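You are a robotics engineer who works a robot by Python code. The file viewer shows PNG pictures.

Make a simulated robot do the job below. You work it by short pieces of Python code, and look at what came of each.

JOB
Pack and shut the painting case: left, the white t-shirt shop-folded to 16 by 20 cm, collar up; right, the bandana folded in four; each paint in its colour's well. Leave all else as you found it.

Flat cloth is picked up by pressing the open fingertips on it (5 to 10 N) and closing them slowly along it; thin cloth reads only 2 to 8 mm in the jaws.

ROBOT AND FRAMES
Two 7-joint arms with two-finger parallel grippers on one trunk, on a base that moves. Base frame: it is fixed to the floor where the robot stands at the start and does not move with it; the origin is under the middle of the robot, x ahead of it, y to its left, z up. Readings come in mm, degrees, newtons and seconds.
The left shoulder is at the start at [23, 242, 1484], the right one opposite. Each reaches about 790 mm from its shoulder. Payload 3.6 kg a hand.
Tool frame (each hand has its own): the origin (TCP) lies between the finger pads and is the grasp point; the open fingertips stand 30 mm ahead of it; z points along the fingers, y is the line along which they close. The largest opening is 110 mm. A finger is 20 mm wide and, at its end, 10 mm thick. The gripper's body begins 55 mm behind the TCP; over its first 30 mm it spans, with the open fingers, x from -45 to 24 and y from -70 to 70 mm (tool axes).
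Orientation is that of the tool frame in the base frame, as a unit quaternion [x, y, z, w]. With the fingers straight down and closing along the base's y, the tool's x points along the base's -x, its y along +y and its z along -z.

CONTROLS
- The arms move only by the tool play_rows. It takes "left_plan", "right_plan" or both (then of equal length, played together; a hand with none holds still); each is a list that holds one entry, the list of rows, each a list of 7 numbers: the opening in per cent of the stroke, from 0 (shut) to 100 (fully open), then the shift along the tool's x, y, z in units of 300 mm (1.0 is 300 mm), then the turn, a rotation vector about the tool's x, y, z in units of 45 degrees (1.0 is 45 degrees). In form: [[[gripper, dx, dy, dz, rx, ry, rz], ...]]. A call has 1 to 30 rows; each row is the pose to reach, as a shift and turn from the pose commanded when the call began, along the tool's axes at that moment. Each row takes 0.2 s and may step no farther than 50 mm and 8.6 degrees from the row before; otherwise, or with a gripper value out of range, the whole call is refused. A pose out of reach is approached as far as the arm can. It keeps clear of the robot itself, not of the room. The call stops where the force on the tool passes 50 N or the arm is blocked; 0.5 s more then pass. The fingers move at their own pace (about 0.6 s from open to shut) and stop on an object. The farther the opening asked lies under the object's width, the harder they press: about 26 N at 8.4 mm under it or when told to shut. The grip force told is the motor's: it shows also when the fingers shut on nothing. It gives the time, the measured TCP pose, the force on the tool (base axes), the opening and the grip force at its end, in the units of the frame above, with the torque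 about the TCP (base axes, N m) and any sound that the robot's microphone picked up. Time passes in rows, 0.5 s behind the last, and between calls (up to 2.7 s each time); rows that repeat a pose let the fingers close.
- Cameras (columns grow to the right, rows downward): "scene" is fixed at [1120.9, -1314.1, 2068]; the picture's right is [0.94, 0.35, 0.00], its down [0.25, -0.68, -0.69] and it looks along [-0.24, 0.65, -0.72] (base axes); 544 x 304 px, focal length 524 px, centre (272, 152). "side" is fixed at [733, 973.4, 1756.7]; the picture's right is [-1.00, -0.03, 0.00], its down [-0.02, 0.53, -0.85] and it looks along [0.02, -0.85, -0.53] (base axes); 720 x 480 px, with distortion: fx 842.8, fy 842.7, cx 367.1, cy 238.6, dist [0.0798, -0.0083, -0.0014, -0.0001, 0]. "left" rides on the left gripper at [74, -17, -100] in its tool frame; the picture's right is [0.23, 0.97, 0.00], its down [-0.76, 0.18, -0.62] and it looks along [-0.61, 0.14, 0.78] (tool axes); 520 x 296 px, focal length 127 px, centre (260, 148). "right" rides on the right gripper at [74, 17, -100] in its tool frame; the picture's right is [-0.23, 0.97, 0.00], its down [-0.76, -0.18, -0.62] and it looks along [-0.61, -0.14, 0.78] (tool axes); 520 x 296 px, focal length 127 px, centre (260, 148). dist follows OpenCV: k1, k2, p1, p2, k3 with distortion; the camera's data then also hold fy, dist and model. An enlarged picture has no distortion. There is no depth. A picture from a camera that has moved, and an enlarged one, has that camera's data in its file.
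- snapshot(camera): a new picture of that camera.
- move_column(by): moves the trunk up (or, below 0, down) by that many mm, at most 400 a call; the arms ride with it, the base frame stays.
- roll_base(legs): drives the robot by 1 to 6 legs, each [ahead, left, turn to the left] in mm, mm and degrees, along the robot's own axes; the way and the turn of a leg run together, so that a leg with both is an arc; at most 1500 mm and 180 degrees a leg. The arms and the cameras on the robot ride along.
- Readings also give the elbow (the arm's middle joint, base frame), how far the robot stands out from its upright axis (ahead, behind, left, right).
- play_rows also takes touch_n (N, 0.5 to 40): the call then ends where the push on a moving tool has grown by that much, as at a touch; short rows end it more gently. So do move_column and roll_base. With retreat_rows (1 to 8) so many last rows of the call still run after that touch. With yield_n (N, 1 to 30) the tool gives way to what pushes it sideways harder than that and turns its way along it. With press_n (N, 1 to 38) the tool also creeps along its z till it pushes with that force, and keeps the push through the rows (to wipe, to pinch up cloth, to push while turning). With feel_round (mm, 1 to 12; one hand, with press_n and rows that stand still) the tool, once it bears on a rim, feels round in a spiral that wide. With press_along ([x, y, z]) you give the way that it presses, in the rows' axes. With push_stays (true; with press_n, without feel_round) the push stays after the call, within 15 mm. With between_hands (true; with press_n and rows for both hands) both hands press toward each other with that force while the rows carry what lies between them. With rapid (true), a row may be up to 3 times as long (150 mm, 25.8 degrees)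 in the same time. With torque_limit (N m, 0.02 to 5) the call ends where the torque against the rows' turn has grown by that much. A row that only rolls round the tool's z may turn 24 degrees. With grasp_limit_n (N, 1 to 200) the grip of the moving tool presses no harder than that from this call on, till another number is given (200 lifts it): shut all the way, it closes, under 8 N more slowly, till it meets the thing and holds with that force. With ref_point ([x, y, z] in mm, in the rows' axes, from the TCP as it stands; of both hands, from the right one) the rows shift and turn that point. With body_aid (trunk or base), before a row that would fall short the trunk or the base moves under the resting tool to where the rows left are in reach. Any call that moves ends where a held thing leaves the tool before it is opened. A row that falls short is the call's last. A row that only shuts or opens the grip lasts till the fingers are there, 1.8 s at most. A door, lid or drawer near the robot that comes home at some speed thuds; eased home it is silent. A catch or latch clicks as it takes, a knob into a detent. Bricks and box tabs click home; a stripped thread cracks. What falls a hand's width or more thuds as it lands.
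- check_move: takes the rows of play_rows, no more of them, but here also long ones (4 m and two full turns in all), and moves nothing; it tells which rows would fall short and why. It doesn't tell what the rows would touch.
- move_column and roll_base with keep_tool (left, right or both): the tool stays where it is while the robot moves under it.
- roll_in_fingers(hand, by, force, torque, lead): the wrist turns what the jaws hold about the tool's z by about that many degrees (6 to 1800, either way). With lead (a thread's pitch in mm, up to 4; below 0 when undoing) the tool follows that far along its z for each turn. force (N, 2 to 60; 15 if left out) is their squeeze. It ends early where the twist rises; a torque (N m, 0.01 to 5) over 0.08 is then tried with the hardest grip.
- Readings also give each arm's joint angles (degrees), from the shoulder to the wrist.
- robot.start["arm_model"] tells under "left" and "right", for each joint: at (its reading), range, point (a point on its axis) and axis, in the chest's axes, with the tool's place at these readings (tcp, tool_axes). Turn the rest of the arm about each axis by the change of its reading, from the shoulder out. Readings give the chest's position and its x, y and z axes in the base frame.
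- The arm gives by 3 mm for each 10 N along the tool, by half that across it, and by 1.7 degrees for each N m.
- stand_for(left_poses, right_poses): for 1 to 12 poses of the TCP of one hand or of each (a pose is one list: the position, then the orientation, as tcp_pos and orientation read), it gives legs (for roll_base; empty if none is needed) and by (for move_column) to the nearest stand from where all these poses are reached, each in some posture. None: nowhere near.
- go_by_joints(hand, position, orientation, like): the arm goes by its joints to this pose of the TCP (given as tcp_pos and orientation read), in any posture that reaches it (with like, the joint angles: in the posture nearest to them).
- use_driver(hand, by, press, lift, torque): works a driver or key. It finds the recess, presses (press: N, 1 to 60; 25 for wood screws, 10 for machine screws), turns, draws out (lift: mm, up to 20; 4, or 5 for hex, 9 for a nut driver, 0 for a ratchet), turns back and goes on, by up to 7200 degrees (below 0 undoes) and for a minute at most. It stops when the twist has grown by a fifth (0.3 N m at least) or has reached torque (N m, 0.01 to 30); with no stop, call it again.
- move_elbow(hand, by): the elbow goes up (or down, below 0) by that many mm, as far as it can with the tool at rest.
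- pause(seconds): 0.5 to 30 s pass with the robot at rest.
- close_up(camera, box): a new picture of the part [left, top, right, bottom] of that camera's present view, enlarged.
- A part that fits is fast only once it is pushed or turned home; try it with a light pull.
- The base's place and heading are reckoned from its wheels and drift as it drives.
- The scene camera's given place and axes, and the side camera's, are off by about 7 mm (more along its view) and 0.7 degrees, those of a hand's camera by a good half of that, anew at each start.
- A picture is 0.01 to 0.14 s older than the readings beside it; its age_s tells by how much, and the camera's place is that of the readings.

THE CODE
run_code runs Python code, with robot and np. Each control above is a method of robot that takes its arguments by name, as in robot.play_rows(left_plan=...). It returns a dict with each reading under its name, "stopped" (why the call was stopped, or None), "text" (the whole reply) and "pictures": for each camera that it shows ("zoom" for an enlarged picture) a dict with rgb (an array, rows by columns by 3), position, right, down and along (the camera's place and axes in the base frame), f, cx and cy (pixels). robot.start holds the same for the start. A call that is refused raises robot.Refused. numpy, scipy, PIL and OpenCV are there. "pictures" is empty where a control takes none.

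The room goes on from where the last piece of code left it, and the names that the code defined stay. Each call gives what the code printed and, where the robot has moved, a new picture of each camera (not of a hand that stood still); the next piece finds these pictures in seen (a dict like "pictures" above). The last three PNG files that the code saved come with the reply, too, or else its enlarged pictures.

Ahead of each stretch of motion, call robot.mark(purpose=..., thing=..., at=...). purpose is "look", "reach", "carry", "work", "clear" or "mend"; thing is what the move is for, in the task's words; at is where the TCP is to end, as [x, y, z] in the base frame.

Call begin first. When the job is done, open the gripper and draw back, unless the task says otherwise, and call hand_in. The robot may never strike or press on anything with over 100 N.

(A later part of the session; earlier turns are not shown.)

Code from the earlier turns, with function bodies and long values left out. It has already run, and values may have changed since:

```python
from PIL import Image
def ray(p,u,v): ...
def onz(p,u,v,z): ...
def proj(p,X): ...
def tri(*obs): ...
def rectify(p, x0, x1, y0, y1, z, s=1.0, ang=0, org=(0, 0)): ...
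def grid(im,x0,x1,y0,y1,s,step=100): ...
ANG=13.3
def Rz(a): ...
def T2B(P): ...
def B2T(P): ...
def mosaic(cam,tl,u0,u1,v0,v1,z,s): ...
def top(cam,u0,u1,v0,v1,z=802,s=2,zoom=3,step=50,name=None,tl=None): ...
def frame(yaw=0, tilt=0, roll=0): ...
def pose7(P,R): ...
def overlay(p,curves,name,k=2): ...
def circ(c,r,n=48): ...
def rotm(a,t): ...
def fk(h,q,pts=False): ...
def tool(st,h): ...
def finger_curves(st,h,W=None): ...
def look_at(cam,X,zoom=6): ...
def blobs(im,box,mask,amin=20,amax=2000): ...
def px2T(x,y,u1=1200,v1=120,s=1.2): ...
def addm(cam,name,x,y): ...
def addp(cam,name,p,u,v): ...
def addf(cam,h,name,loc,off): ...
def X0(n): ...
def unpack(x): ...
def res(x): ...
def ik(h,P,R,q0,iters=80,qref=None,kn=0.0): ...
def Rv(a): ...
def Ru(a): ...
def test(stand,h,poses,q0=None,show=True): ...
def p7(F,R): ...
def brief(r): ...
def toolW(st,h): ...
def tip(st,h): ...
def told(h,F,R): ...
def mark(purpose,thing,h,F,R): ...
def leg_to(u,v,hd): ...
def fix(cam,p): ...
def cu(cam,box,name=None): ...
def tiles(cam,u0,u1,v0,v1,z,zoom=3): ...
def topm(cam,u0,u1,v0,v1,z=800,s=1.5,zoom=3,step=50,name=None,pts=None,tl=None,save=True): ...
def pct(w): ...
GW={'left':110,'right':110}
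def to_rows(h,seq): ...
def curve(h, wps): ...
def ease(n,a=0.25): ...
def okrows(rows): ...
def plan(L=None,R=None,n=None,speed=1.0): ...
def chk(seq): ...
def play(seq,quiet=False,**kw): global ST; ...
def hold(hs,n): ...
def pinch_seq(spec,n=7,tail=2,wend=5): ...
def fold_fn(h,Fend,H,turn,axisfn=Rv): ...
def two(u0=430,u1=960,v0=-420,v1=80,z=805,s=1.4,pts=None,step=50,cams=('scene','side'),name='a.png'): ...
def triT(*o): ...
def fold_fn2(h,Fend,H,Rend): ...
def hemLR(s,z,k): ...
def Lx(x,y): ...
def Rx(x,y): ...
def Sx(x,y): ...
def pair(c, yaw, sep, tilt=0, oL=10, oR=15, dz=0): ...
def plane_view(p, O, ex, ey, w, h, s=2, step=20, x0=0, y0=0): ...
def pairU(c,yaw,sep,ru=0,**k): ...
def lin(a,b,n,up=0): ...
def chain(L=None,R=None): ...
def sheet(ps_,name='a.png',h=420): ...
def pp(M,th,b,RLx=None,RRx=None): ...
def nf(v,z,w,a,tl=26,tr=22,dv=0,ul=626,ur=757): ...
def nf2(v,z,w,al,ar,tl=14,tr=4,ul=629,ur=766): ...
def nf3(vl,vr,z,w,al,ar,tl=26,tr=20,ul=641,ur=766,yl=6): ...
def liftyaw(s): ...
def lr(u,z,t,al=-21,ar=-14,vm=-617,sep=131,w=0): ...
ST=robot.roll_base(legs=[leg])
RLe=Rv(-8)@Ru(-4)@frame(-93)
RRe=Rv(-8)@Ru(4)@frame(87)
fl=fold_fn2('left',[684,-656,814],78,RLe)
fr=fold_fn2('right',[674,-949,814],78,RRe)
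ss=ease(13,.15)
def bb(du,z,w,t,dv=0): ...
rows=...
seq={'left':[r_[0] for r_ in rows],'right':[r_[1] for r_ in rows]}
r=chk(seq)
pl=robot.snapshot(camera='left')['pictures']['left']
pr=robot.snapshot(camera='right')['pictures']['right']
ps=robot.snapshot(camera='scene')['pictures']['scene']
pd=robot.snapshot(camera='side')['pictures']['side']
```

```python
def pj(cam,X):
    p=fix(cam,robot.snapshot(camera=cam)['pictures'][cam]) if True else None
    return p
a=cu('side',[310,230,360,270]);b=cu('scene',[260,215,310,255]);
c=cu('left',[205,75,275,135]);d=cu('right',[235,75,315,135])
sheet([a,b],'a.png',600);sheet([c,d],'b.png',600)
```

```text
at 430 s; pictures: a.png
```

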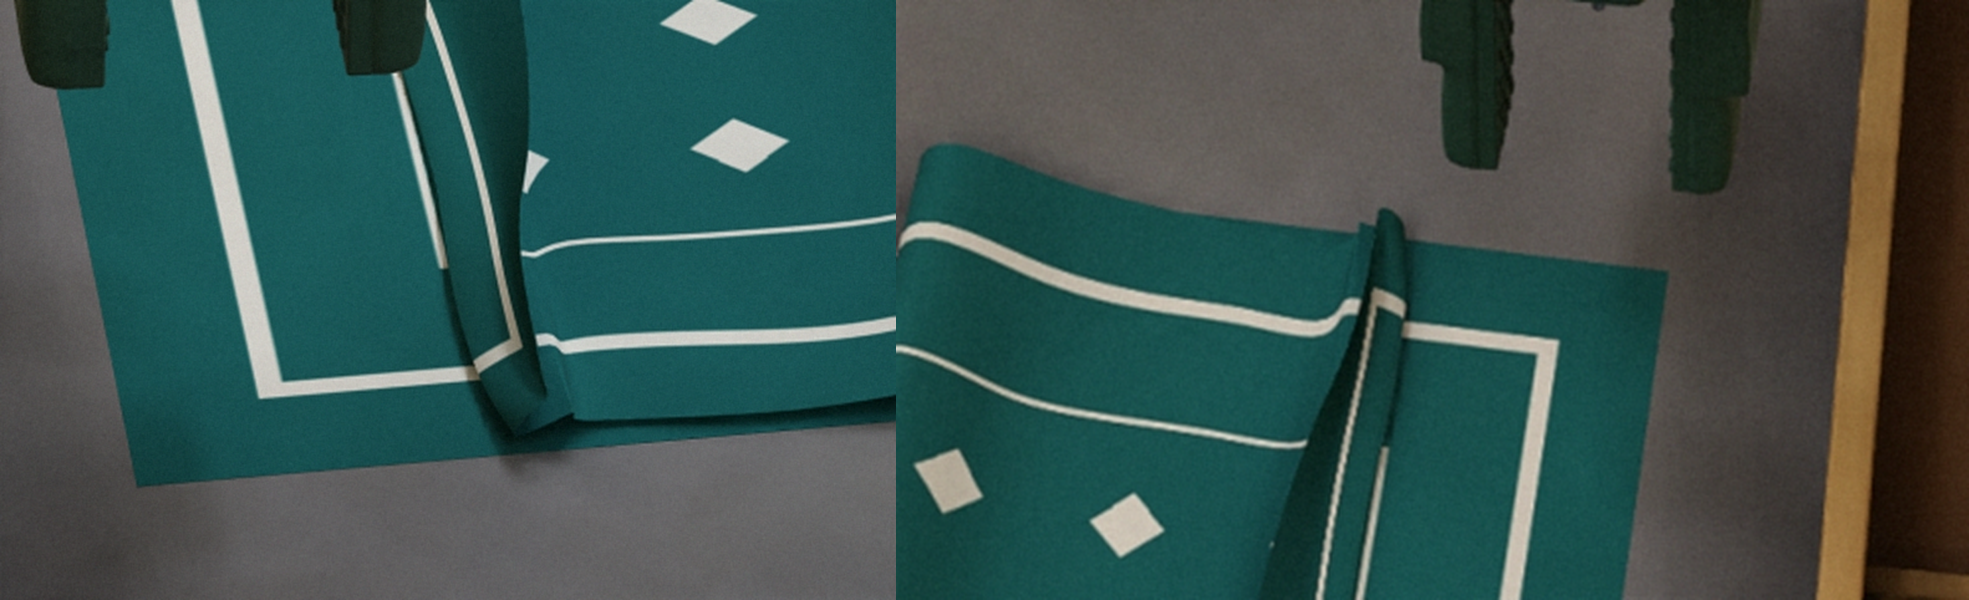

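View b.png

```text
The path b.png is not an absolute path, it should start with `/`. Maybe you meant /b.png?
```

```python
import os;print(os.getcwd());sheet([c,d],'d.png',640)
```

```text
/workdir/runs/start0
at 430 s; pictures: none, as the robot has not moved
```

```python
c=cu('left',[205,75,275,135]);d=cu('right',[235,75,315,135]);sheet([c,d],'a.png',640)
```

```text
at 430 s; pictures: none, as the robot has not moved
```

```python
print(c['rgb'].shape,d['rgb'].shape)
import glob,time;print([(f,os.path.getsize(f),time.time()-os.path.getmtime(f)) for f in glob.glob('*.png')][:40])
Image.fromarray(c['rgb']).save('e1.png');Image.fromarray(d['rgb']).save('e2.png')
```

```text
(296, 520, 3) (296, 520, 3)
[('start_scene.png', 250772, 15004.49918794632), ('start_side.png', 533291, 15004.17520236969), ('a.png', 1371985, 7.846574783325195), ('c.png', 1459983, 32.18257975578308), ('tmp.png', 801695, 14583.007196903229), ('g_side.png', 906932, 14584.247200965881), ('start_right.png', 237840, 15004.423221826553), ('top_left.png', 1172713, 14264.451194286346), ('d.png', 1366420, 13.218597412109375), ('top_right.png', 905056, 14266.807202339172), ('top_side.png', 1412369, 14843.735229969025), ('start_left.png', 264037, 15004.359242916107), ('g_scene.png', 666066, 14586.099228858948), ('top_scene.png', 1449043, 14848.667242527008), ('b.png', 1246436, 23.562623262405396)]
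at 430 s; pictures: e1.png, e2.png
```

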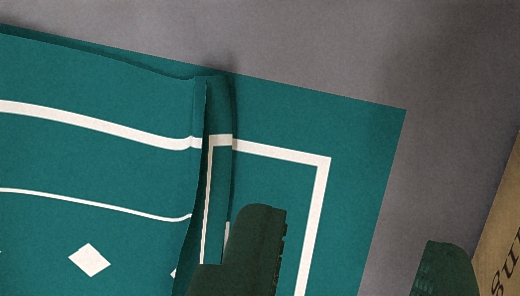

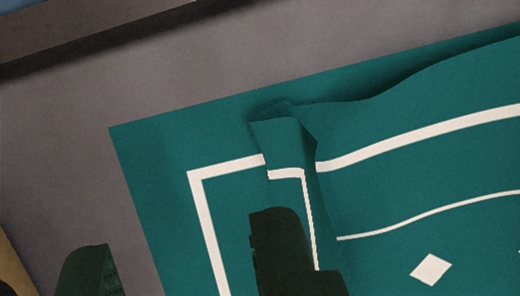

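```python
a=cu('side',[300,175,380,235])
i1=topm('left',570,790,-830,-610,803,3,zoom=4,step=20,save=False)[2];i2=topm('right',570,790,-990,-770,803,3,zoom=4,step=20,save=False)[2]
Image.fromarray(np.hstack([i1,i2])).save('a.png');Image.fromarray(a['rgb']).save('b.png')
```

```text
at 430 s; pictures: a.png, b.png
```

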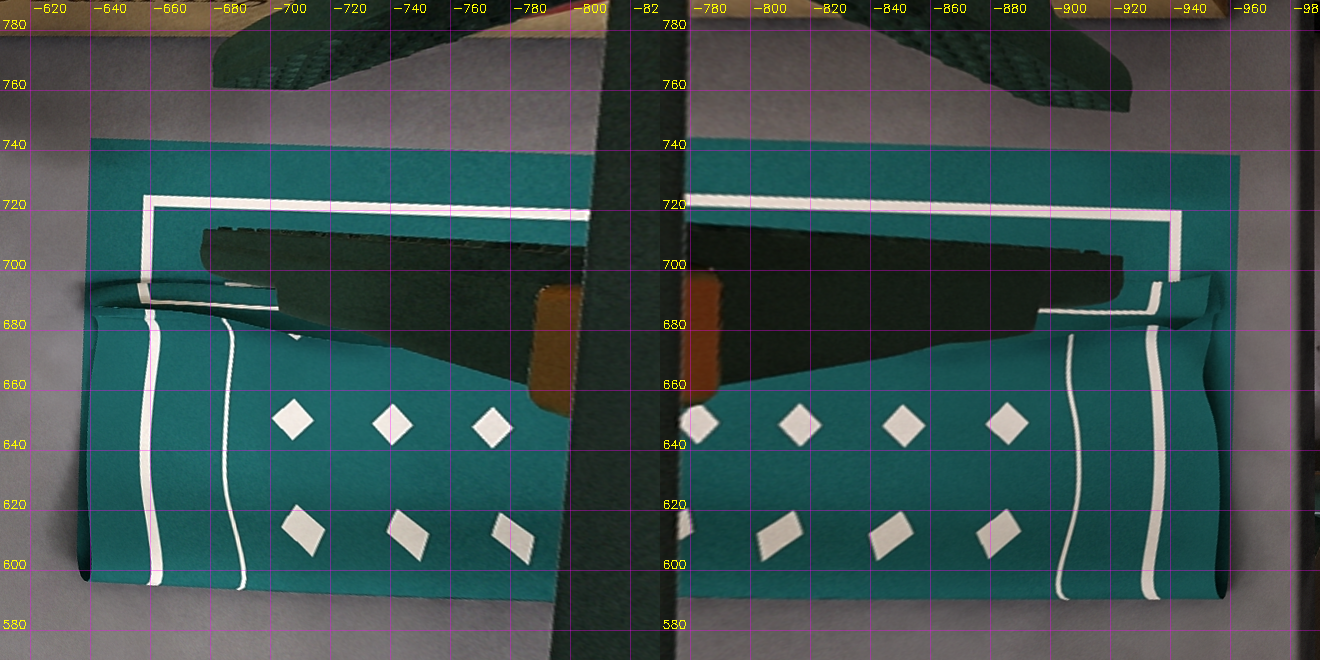

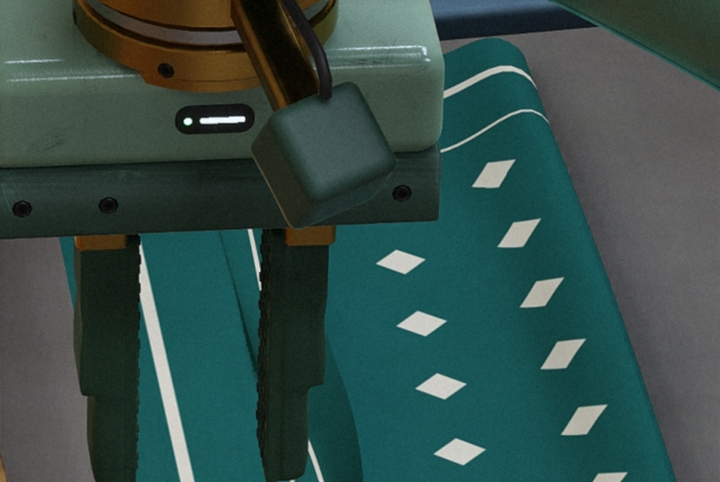

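```python
RL=Rv(2.2)@Ru(-3)@frame(-91);RR=Rv(3.6)@Ru(3)@frame(88)
FL=np.array([655,-695,805.]);FR=np.array([654,-903,805.])
seq=plan(L=[(14,np.array([668,-685,848.]),RL),(12,FL+[0,0,16],RL),(12,FL,RL)],R=[(14,np.array([666,-914,848.]),RR),(12,FR+[0,0,16],RR),(12,FR,RR)],n=8)
r=chk(seq)
e=chain(L=[(12,FL,RL),(104,FL+[46,0,0],RL)],R=[(12,FR,RR),(104,FR+[46,0,0],RR)])
if 'every row' in r['text']:
    mark('mend','bandana','left',FL,RL);play(seq)
    c=cu('left',[190,70,310,150]);d=cu('right',[210,70,330,150]);sheet([c,d],'a.png',500)
```

```text
8 rows: every row is in reach
2 rows: every row is in reach
t 431.9 stopped: None base [382.2, -727.1, 13.0] chest [422.2, -722.5, 1233.7]
  left tip [ 655.3 -695.2  805.2] z-axis [ 0.04 -0.05 -1.  ] F [0.1, 0.2, 0.4] w 13.2 grip 0.0 q [49, 25, -64, 95, 84, -110, 4] elb [474.0, -449.0, 1026.0]
  right tip [ 655.2 -903.4  804. ] z-axis [ 0.07  0.05 -1.  ] F [0.2, -0.4, 0.0] w 12.8 grip 0.0 q [77, 27, -102, 96, 89, -80, 10] elb [535.0, -1159.0, 1129.0]
  >> left joints allow a turn about the tool's z of: [170.0, -170.0] | right joints allow a turn about the tool's z of: [160.0, -180.0]
at 432 s; pictures: scene, right, left, side, a.png
```

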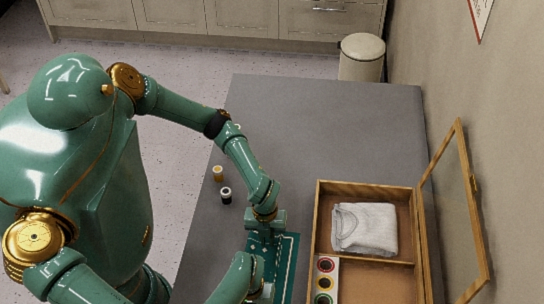

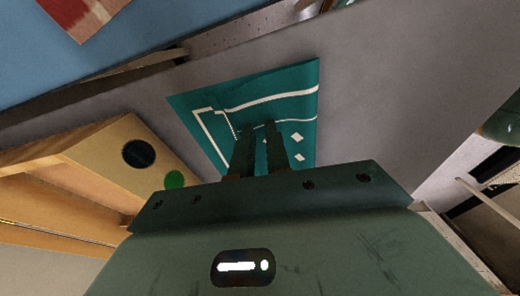

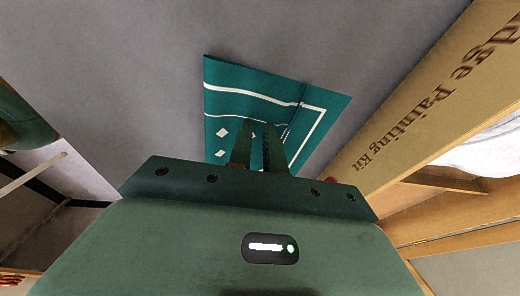

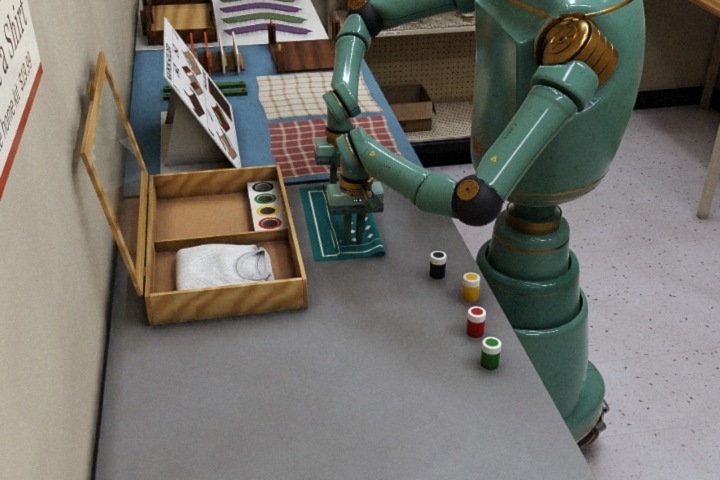

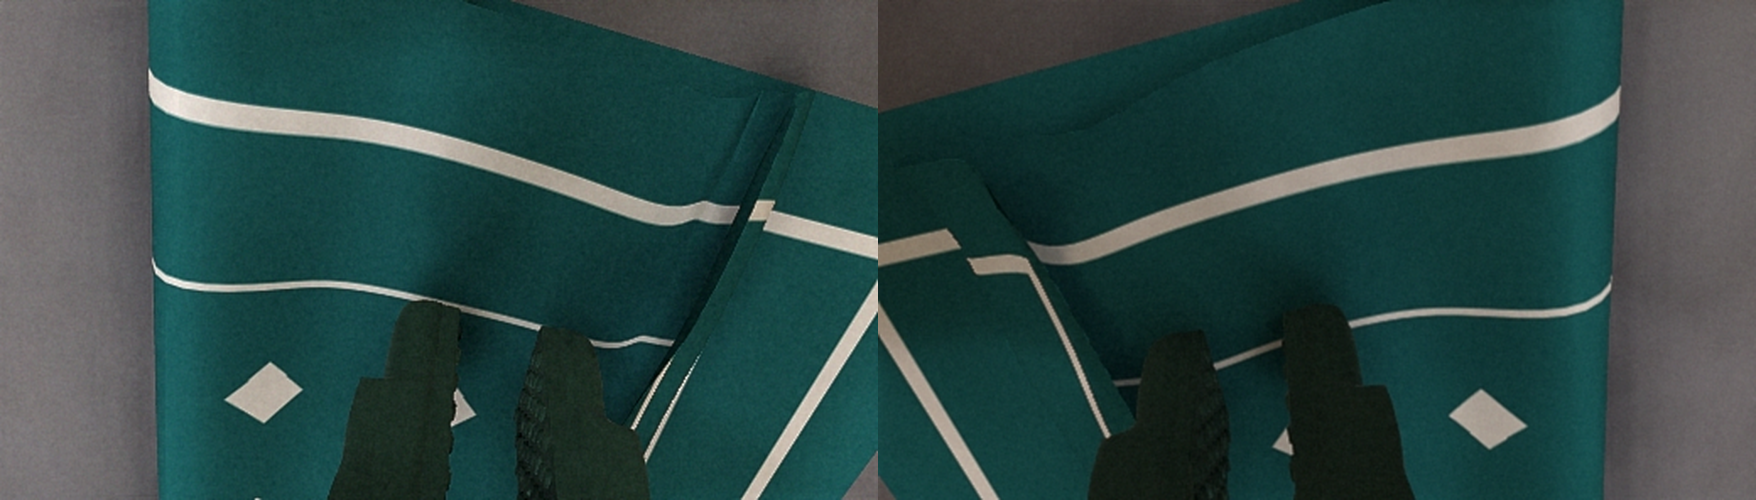

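```python
a=cu('side',[322,232,362,264]);c=cu('left',[275,72,325,132]);d=cu('right',[195,85,250,135])
sheet([a],'a.png',900);sheet([c,d],'b.png',560)
```

```text
at 432 s; pictures: a.png, b.png
```

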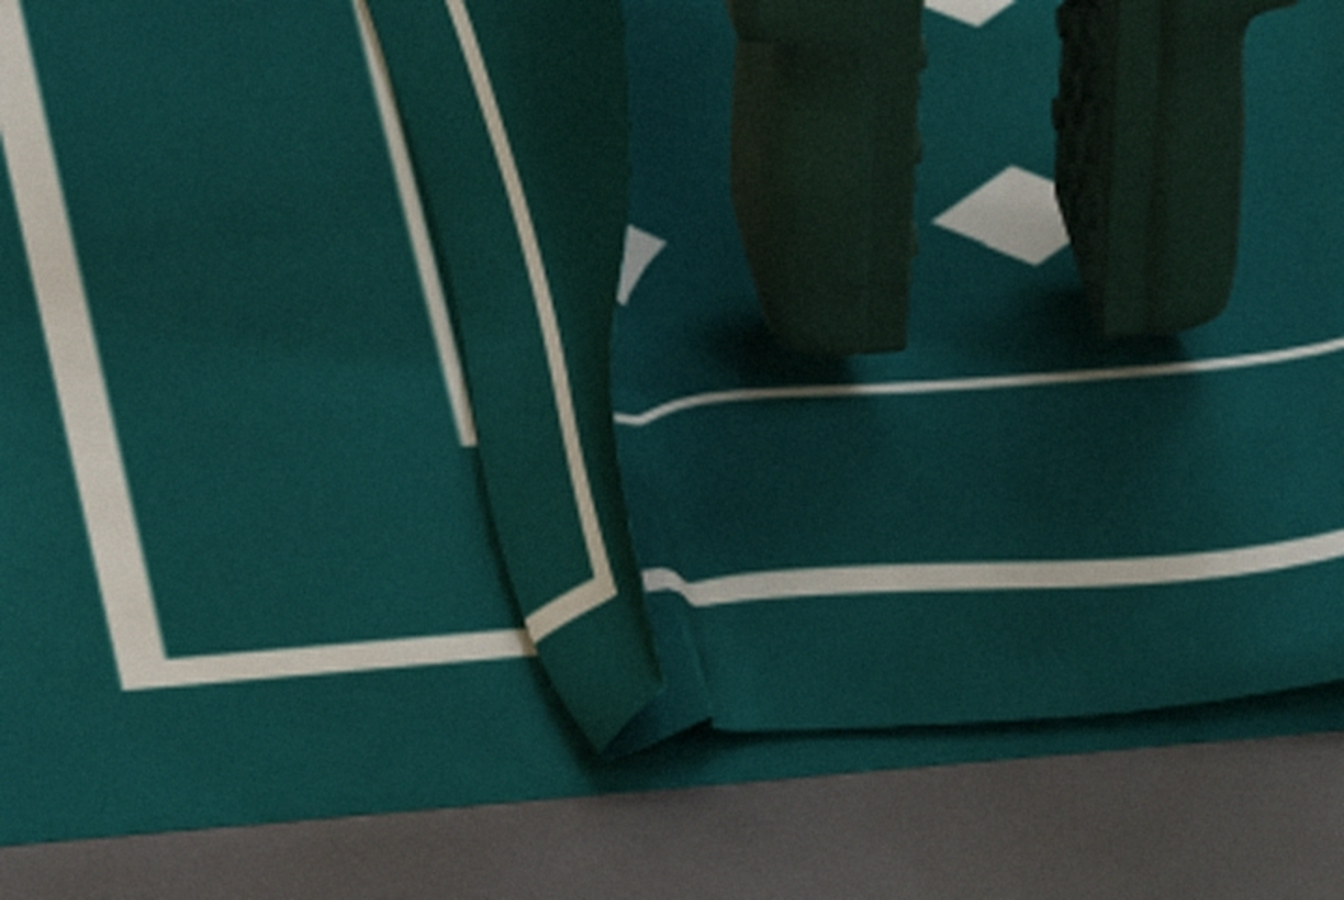

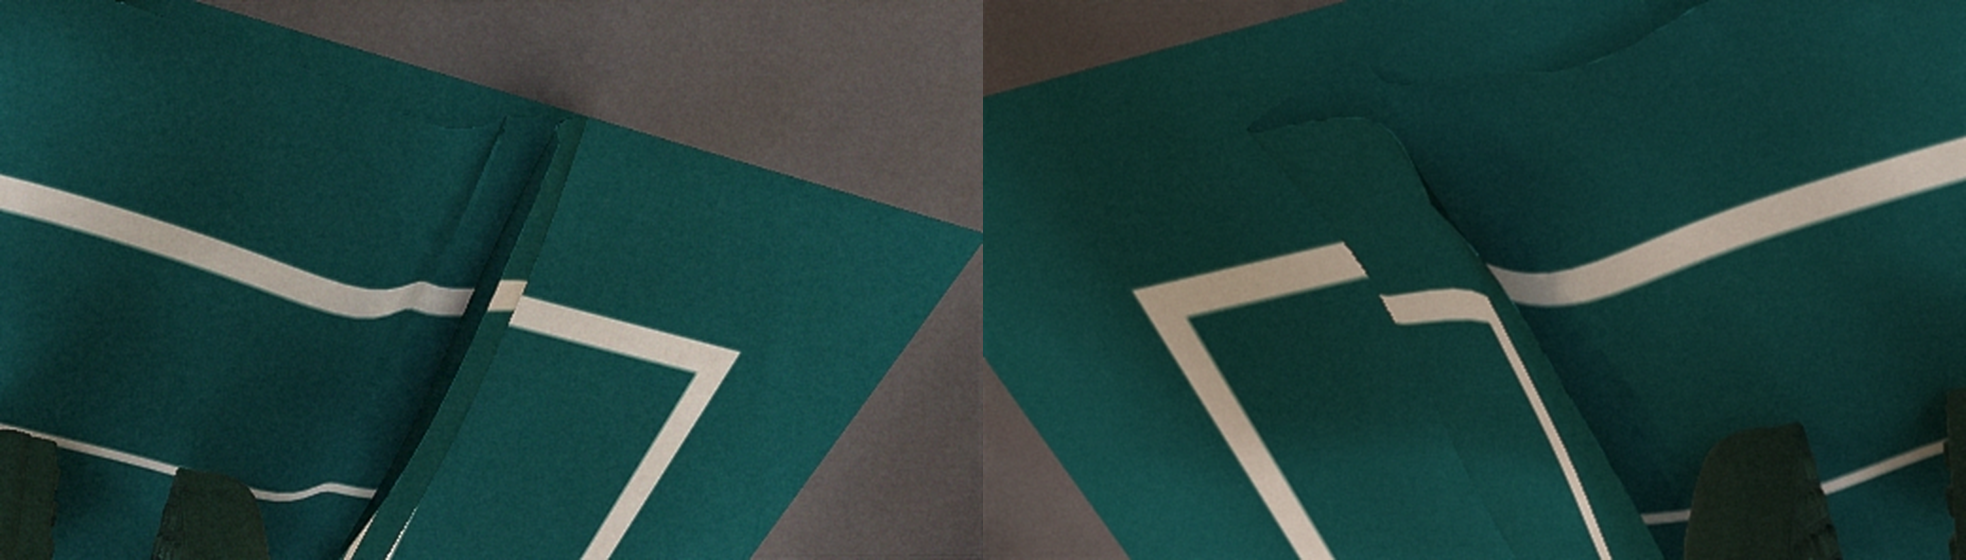

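```python
mark('mend','bandana','left',FL+[46,0,-5],RL)
play(hold(['left','right'],3),press_n=3.5)
seq={}
for h in ('left','right'):
    F,R=tip(ST,h);w0=ST[h+'_gripper_width'];d=R@np.array([0,1,0.]);d=B2T(d)-B2T(np.zeros(3));d=d*np.sign(d[0])
    seq[h]=[(w,F+d*(w-w0)/2,R) for w in np.linspace(w0,104,11)[1:]]
    print(h,d)
play(seq,press_n=3.5)
two(540,800,-1000,-600,z=805,s=2.0)
```

```text
t 432.8 stopped: None base [382.2, -727.1, 13.0] chest [421.9, -722.4, 1233.8]
  left tip [ 654.7 -695.2  801.9] z-axis [ 0.04 -0.05 -1.  ] F [0.1, 0.1, 0.9] w 13.2 grip 0.1 q [49, 25, -64, 95, 83, -110, 3] elb [473.0, -450.0, 1024.0]
  right tip [ 655.6 -903.1  802. ] z-axis [ 0.07  0.05 -1.  ] F [1.1, -0.1, 2.4] w 12.5 grip 0.0 q [76, 27, -102, 95, 89, -80, 9] elb [535.0, -1159.0, 1128.0]
  >> left joints allow a turn about the tool's z of: [170.0, -170.0] | right joints allow a turn about the tool's z of: [160.0, -180.0]
left [ 0.99916523 -0.00975752  0.03966898]
right [ 0.99686883 -0.03823838  0.06921251]
t 435.3 stopped: None base [382.2, -727.1, 13.0] chest [422.0, -722.5, 1233.7]
  left tip [ 700.4 -696.2  802.8] z-axis [ 0.03 -0.05 -1.  ] F [-0.5, -0.1, 2.5] w 103.6 grip 0.4 q [53, 21, -63, 83, 84, -108, -5] elb [492.0, -473.0, 1034.0]
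  right tip [ 700.6 -905.1  804.4] z-axis [ 0.06  0.05 -1.  ] F [-0.1, -0.6, 2.0] w 104.3 grip 0.3 q [77, 24, -100, 84, 94, -79, 0] elb [541.0, -1141.0, 1128.0]
  >> left joints allow a turn about the tool's z of: [160.0, -180.0] | right joints allow a turn about the tool's z of: [170.0, -170.0]
at 435 s; pictures: scene, right, left, side, a.png
```

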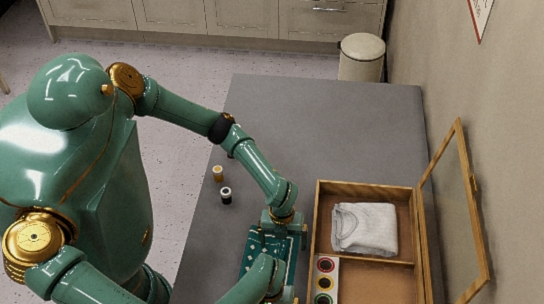

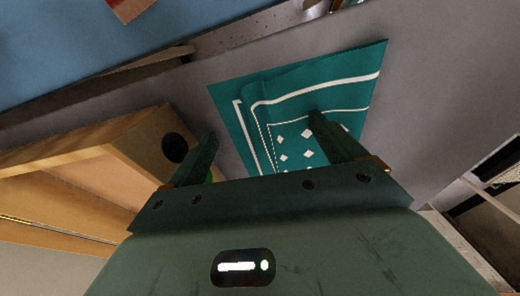

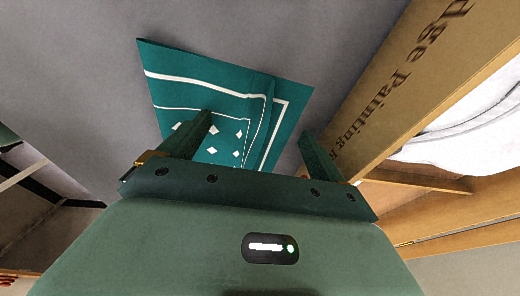

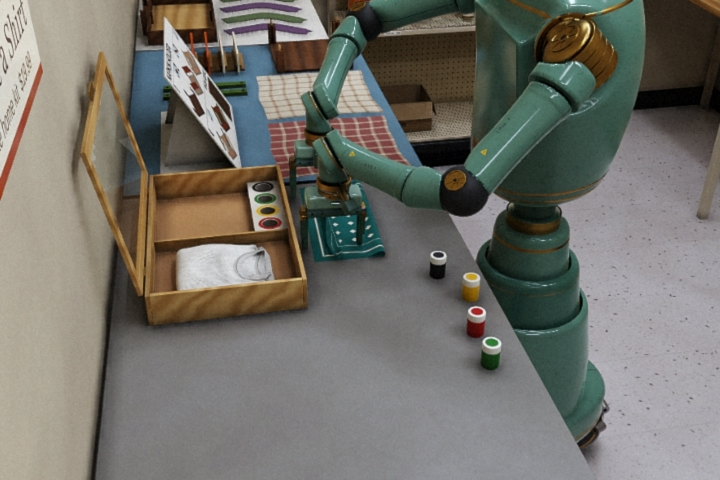

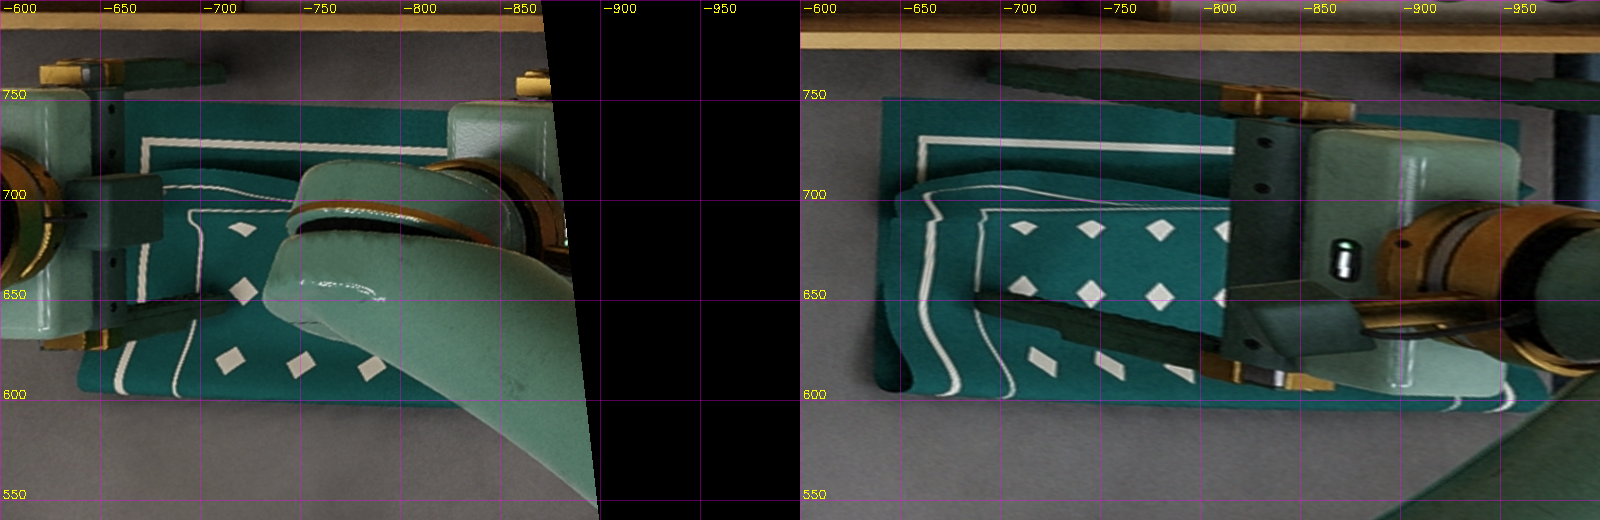

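```python
a=cu('side',[305,215,375,268]);c=cu('left',[225,65,325,145]);d=cu('right',[200,70,300,150]);b=cu('scene',[262,215,312,255])
sheet([a,b],'a.png',600);sheet([c,d],'b.png',560)
```

```text
at 435 s; pictures: a.png, b.png
```

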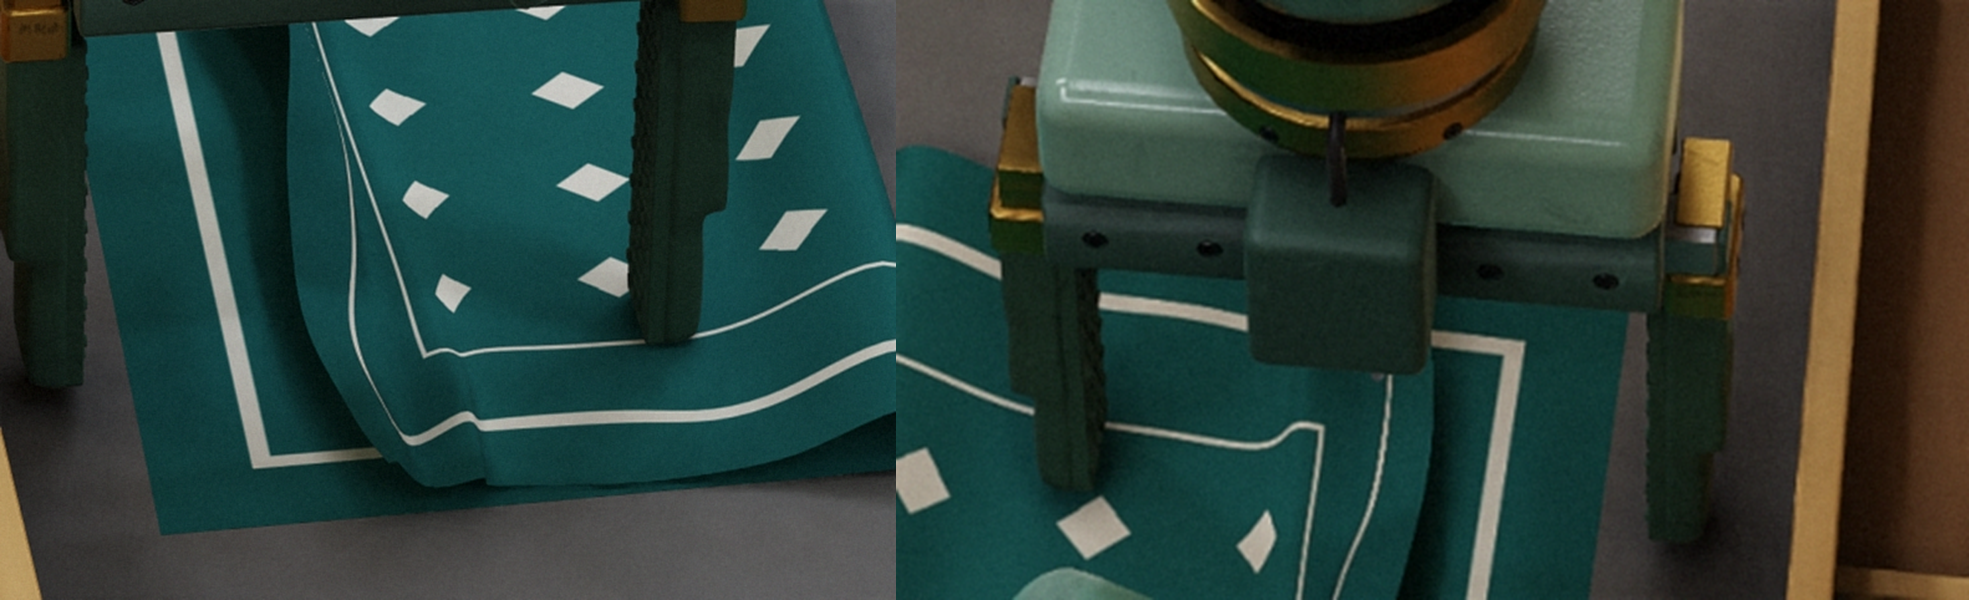

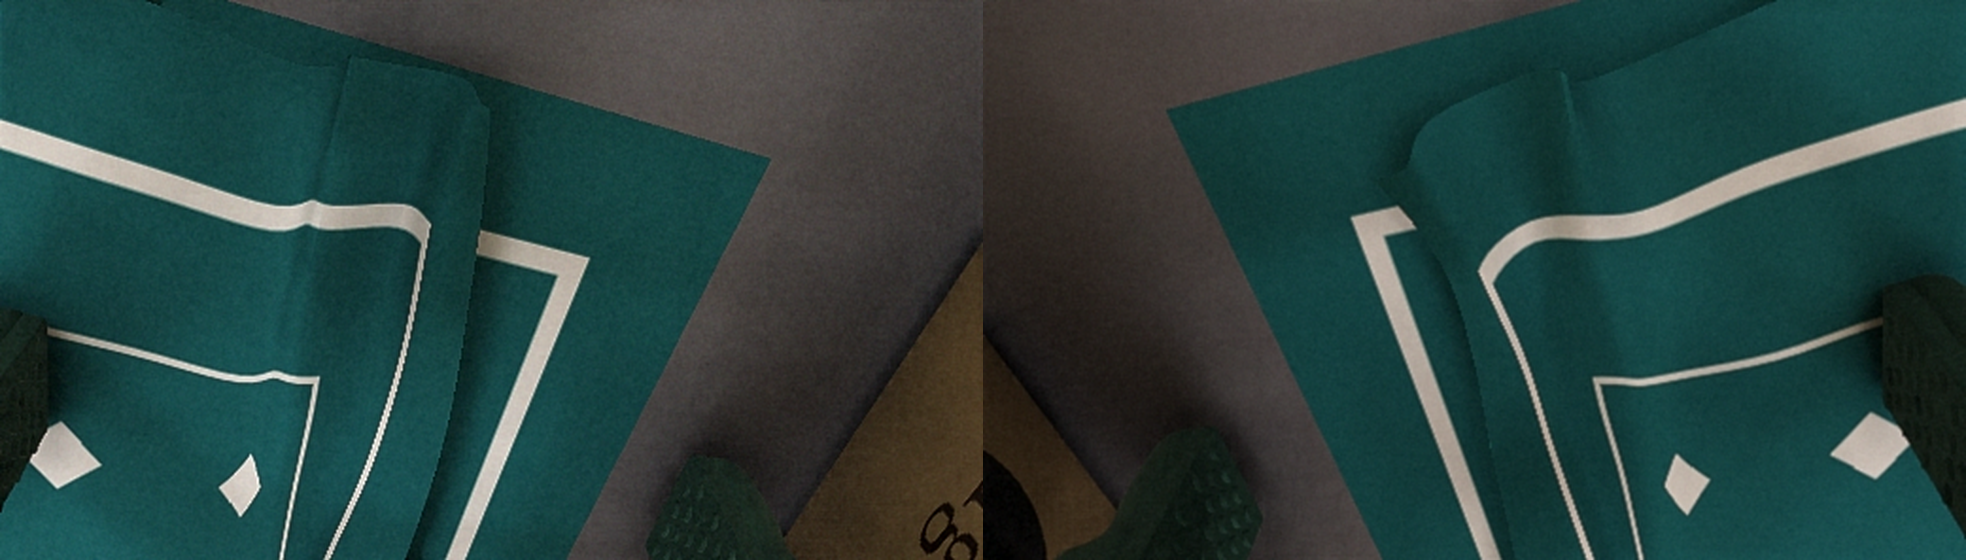

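```python
ka=480/600;kb=304/600;kc=296/560
wa=int(a['rgb'].shape[1]*600/a['rgb'].shape[0]);wc=int(520*560/296);print(wa,wc)
A=fix('side',a);B=fix('scene',b);C=fix('left',c);D=fix('right',d)
print('thin corner',triT((A,425*ka,355*ka),(B,(1322-wa)*kb,428*kb),(C,318*kc,379*kc)))
print('thick corner',triT((A,408*ka,443*ka),(C,429*kc,224*kc)))
print('bottom thick corner',triT((A,255*ka,468*ka),(B,(1524-wa)*kb,343*kb),(C,589*kc,259*kc)))
print('bottom corner',triT((A,162*ka,535*ka),(C,770*kc,158*kc)))
print('free corner?',triT((A,388*ka,460*ka),(C,489*kc,108*kc)))
print('diamond',triT((A,452*ka,293*ka),(B,(1258-wa)*kb,543*kb),(C,241*kc,486*kc)))
```

```text
896 983
thin corner (array([ 692.7, -691.3,  801.5]), [3.9, 2.0, 5.1])
thick corner (array([ 701.5, -659.8,  806.1]), [2.4, 2.4])
bottom thick corner (array([ 729.1, -665.3,  797.6]), [3.8, 1.9, 4.9])
bottom corner (array([ 747.8, -644.5,  800.1]), [4.2, 4.2])
free corner? (array([ 705.9, -643.5,  812.9]), [4.3, 4.3])
diamond (array([ 683.2, -716.6,  798.5]), [3.8, 2.0, 5.1])
at 435 s; pictures: none, as the robot has not moved
```

```python
i1=topm('left',620,770,-760,-620,806,5,zoom=4,step=10,save=False)[2];i2=topm('right',620,770,-980,-840,806,5,zoom=4,step=10,save=False)[2]
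Image.fromarray(np.hstack([i1,i2])).save('a.png')
print({k:v for k,v in ST.items() if 'torque' in k or 'force' in k})
```

```text
{'left_contact_force': [-0.5, -0.1, 2.5], 'left_torque': [0.01, 0.12, 0.0], 'left_finger_force': 0.4, 'right_contact_force': [-0.1, -0.6, 2.0], 'right_torque': [0.01, 0.18, 0.01], 'right_finger_force': 0.3}
at 435 s; pictures: a.png
```

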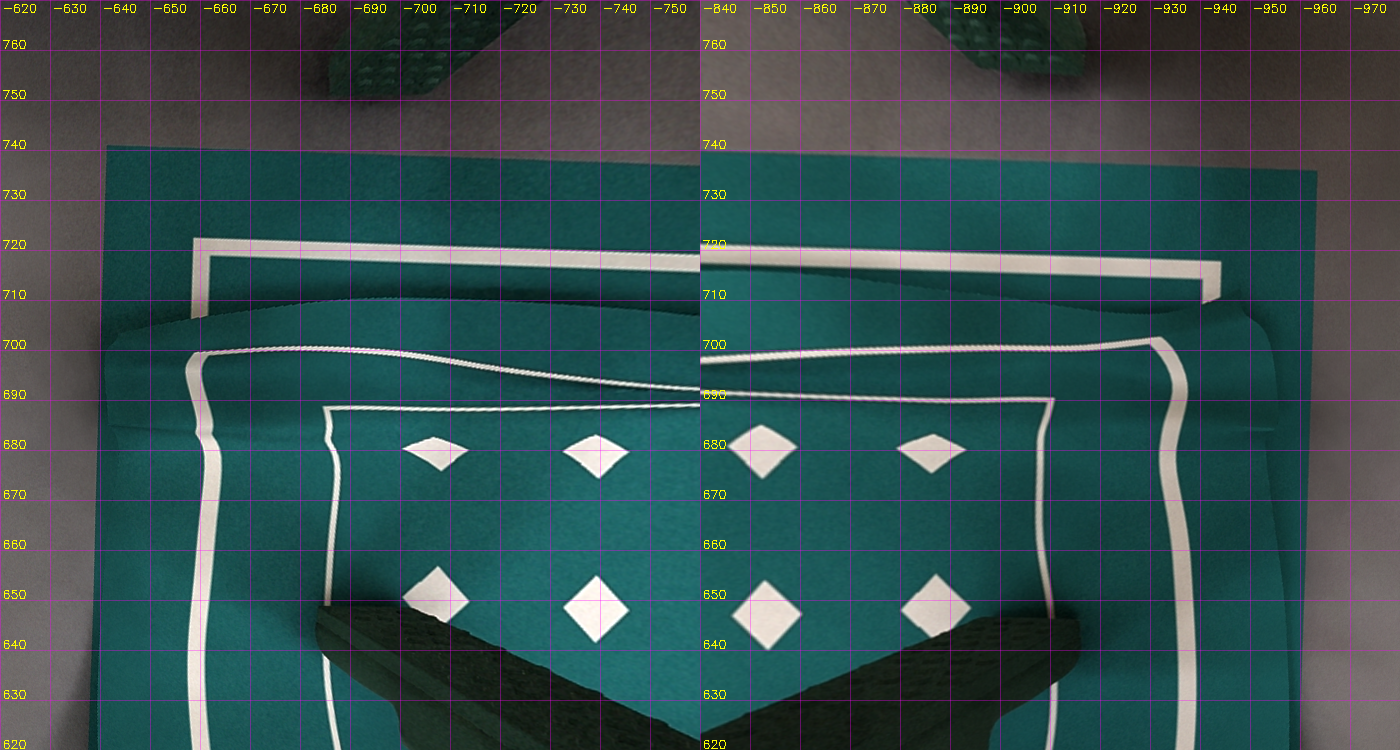

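```python
RL=Rv(0.2)@Ru(-2)@frame(-91);RR=Rv(1.7)@Ru(2)@frame(88)
FL=np.array([676,-659,805.]);FR=np.array([679,-938,805.])
F0,_=tip(ST,'left');F1,_=tip(ST,'right')
seq=plan(L=[(104,F0+[-1,3,20],RL),(60,FL+[6,-8,27],RL),(44,FL+[0,0,16],RL),(44,FL,RL)],R=[(104,F1+[-1,-3,20],RR),(60,FR+[6,8,27],RR),(44,FR+[0,0,16],RR),(44,FR,RR)],n=9)
r=chk(seq)
if 'every row' in r['text']:
    mark('mend','bandana','left',FL,RL);play(seq,quiet=True)
    T0={h:(np.array(ST[h+'_contact_force']),np.array(ST[h+'_torque'])) for h in('left','right')};print(T0)
    play(hold(['left','right'],4),press_n=6)
    for h in('left','right'):
        f=np.array(ST[h+'_contact_force'])-T0[h][0];t=np.array(ST[h+'_torque'])-T0[h][1];f=Rz(-ANG)@f;t=Rz(-ANG)@t
        print(h,f.round(2),t.round(3),'centre of pressure u offset',round(-(t[1]+0.03*f[0])/f[2]*1000,1))
    c=cu('left',[215,70,335,150]);d=cu('right',[190,70,310,150]);sheet([c,d],'a.png',500)
```

```text
9 rows: every row is in reach
{'left': (array([0.3, 0.1, 0.2]), array([-0.01,  0.04,  0.  ])), 'right': (array([ 0.5, -0.3,  0.1]), array([0.05, 0.06, 0.  ]))}
t 438.5 stopped: None base [382.2, -727.1, 13.0] chest [421.8, -722.5, 1234.0]
  left tip [ 676.1 -659.2  800.5] z-axis [ 0.01 -0.04 -1.  ] F [0.8, 1.0, 5.5] w 43.3 grip 0.1 q [50, 28, -62, 90, 86, -109, -4] elb [475.0, -437.0, 1034.0]
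  right tip [ 679.8 -937.6  801.5] z-axis [ 0.03  0.03 -1.  ] F [1.2, -0.9, 6.7] w 44.0 grip 0.1 q [76, 29, -100, 90, 94, -80, 0] elb [530.0, -1169.0, 1130.0]
  >> left joints allow a turn about the tool's z of: [160.0, -180.0] | right joints allow a turn about the tool's z of: [170.0, -170.0]
left [0.69 0.76 5.3 ] [ 0.077  0.023 -0.02 ] centre of pressure u offset -8.2
right [ 0.54 -0.74  6.6 ] [-0.106  0.159  0.03 ] centre of pressure u offset -26.5
at 439 s; pictures: scene, right, left, side, a.png
```

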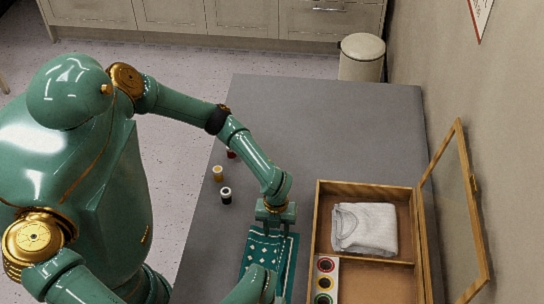

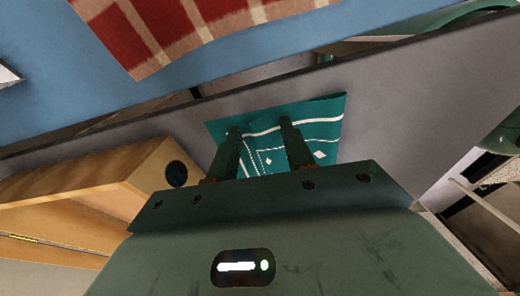

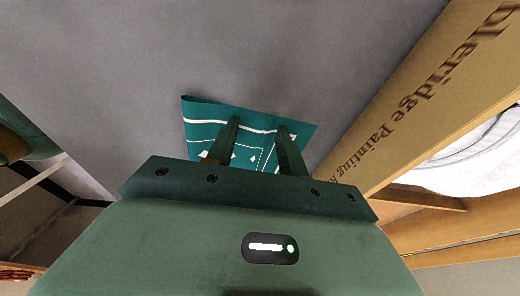

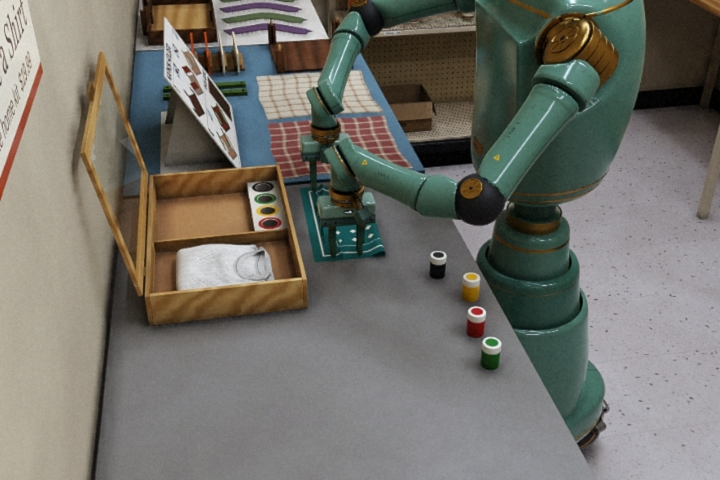

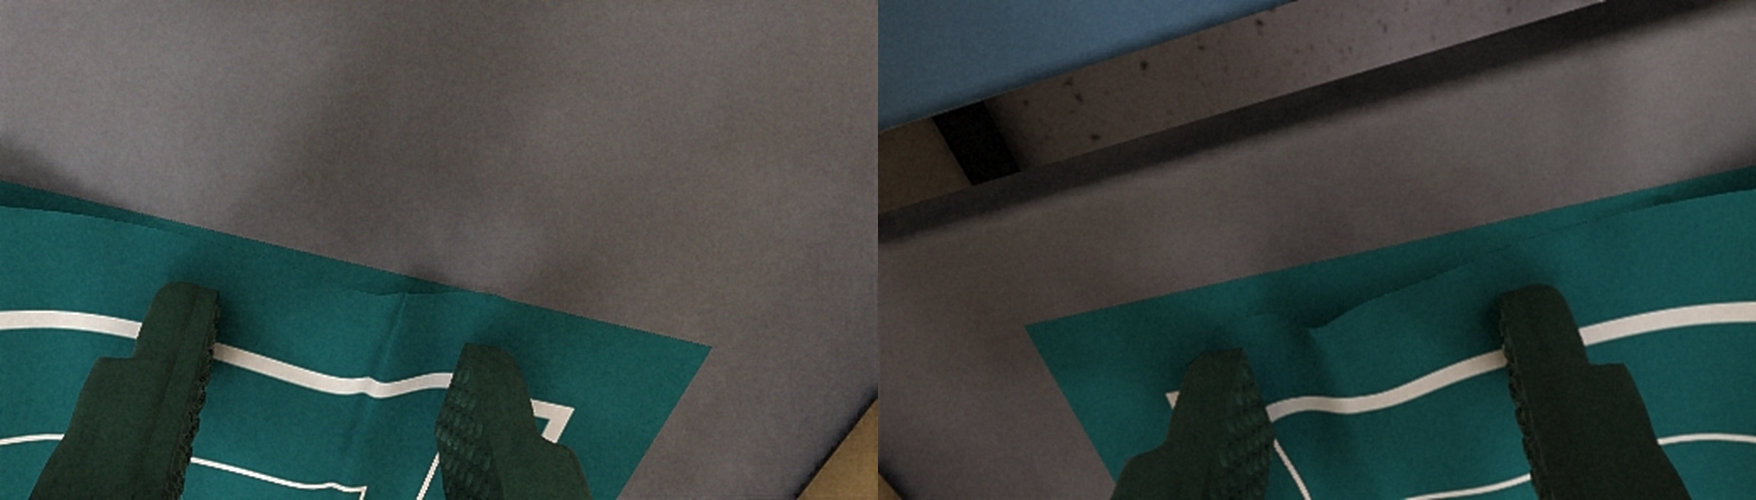

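```python
def cop(h,T0):
    f=np.array(ST[h+'_contact_force'])-T0[h][0];t=np.array(ST[h+'_torque'])-T0[h][1];f=Rz(-ANG)@f;t=Rz(-ANG)@t
    return f.round(1),round(-(t[1]+0.03*f[0])/f[2]*1000,1),round((t[0]-0.03*f[1])/f[2]*1000,1)
F,R=tip(ST,'right');R2=Rv(-1.3)@R
play({'right':[(GW['right'],F,R2)]*3},press_n=6,quiet=True);print(cop('right',T0),cop('left',T0),tip(ST,'right')[0])
```

```text
(array([-0.8, -0.7,  4.9]), np.float64(10.0), np.float64(-9.3)) (array([-0.7,  0.7,  6.1]), np.float64(-8.1), np.float64(12.9)) [ 679.82860799 -937.62903452  801.22243534]
at 439 s; pictures: scene, side
```

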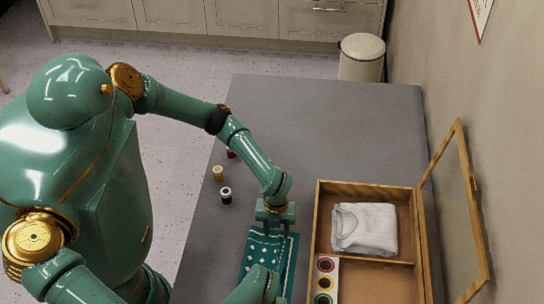

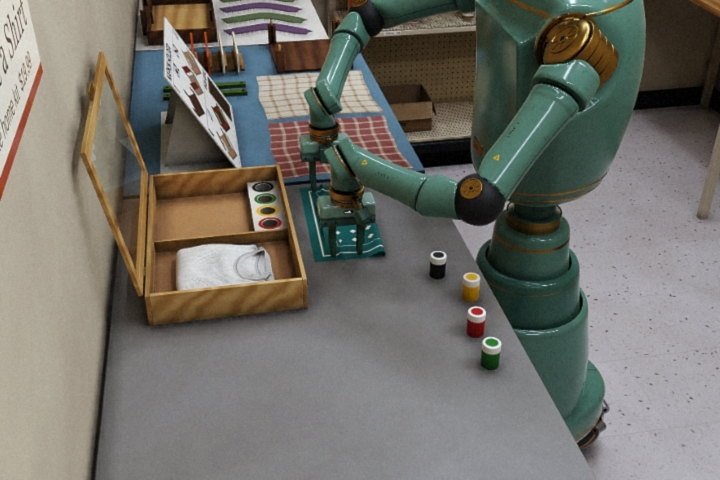

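```python
seq={}
for h,dw,rot,dv in (('left',36,0,2.0),('right',31,0.55,-3.0)):
    F,R=tip(ST,h);w0=ST[h+'_gripper_width'];R2=Rv(rot)@R
    seq[h]=[(w0+dw*s,F+np.array([dw*s/2,dv*s,0]),R2) for s in np.linspace(0,1,9)[1:]]
mark('mend','bandana','left',seq['left'][-1][1],seq['left'][-1][2])
play(seq,press_n=5.5);print(cop('left',T0),cop('right',T0))
c=cu('left',[205,60,345,150]);d=cu('right',[180,60,320,150]);sheet([c,d],'b.png',500)
two(540,800,-1000,-600,z=805,s=2.0)
```

```text
t 441.4 stopped: None base [382.2, -727.1, 13.0] chest [421.4, -722.6, 1233.9]
  left tip [ 693.5 -657.7  800.6] z-axis [ 0.   -0.04 -1.  ] F [-1.4, -0.8, 5.9] w 79.9 grip 1.0 q [52, 26, -62, 85, 87, -108, -7] elb [483.0, -446.0, 1037.0]
  right tip [ 693.7 -940.5  801. ] z-axis [ 0.02  0.03 -1.  ] F [-1.4, 0.3, 5.4] w 75.2 grip 0.8 q [76, 28, -100, 85, 96, -81, -4] elb [533.0, -1163.0, 1129.0]
  >> left joints allow a turn about the tool's z of: [160.0, -180.0] | right joints allow a turn about the tool's z of: [190.0, -160.0]
(array([-1.9, -0.5,  5.7]), np.float64(-15.4), np.float64(10.3)) (array([-1.7,  1. ,  5.3]), np.float64(-35.6), np.float64(-8.6))
at 442 s; pictures: scene, right, left, side, b.png, a.png
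```

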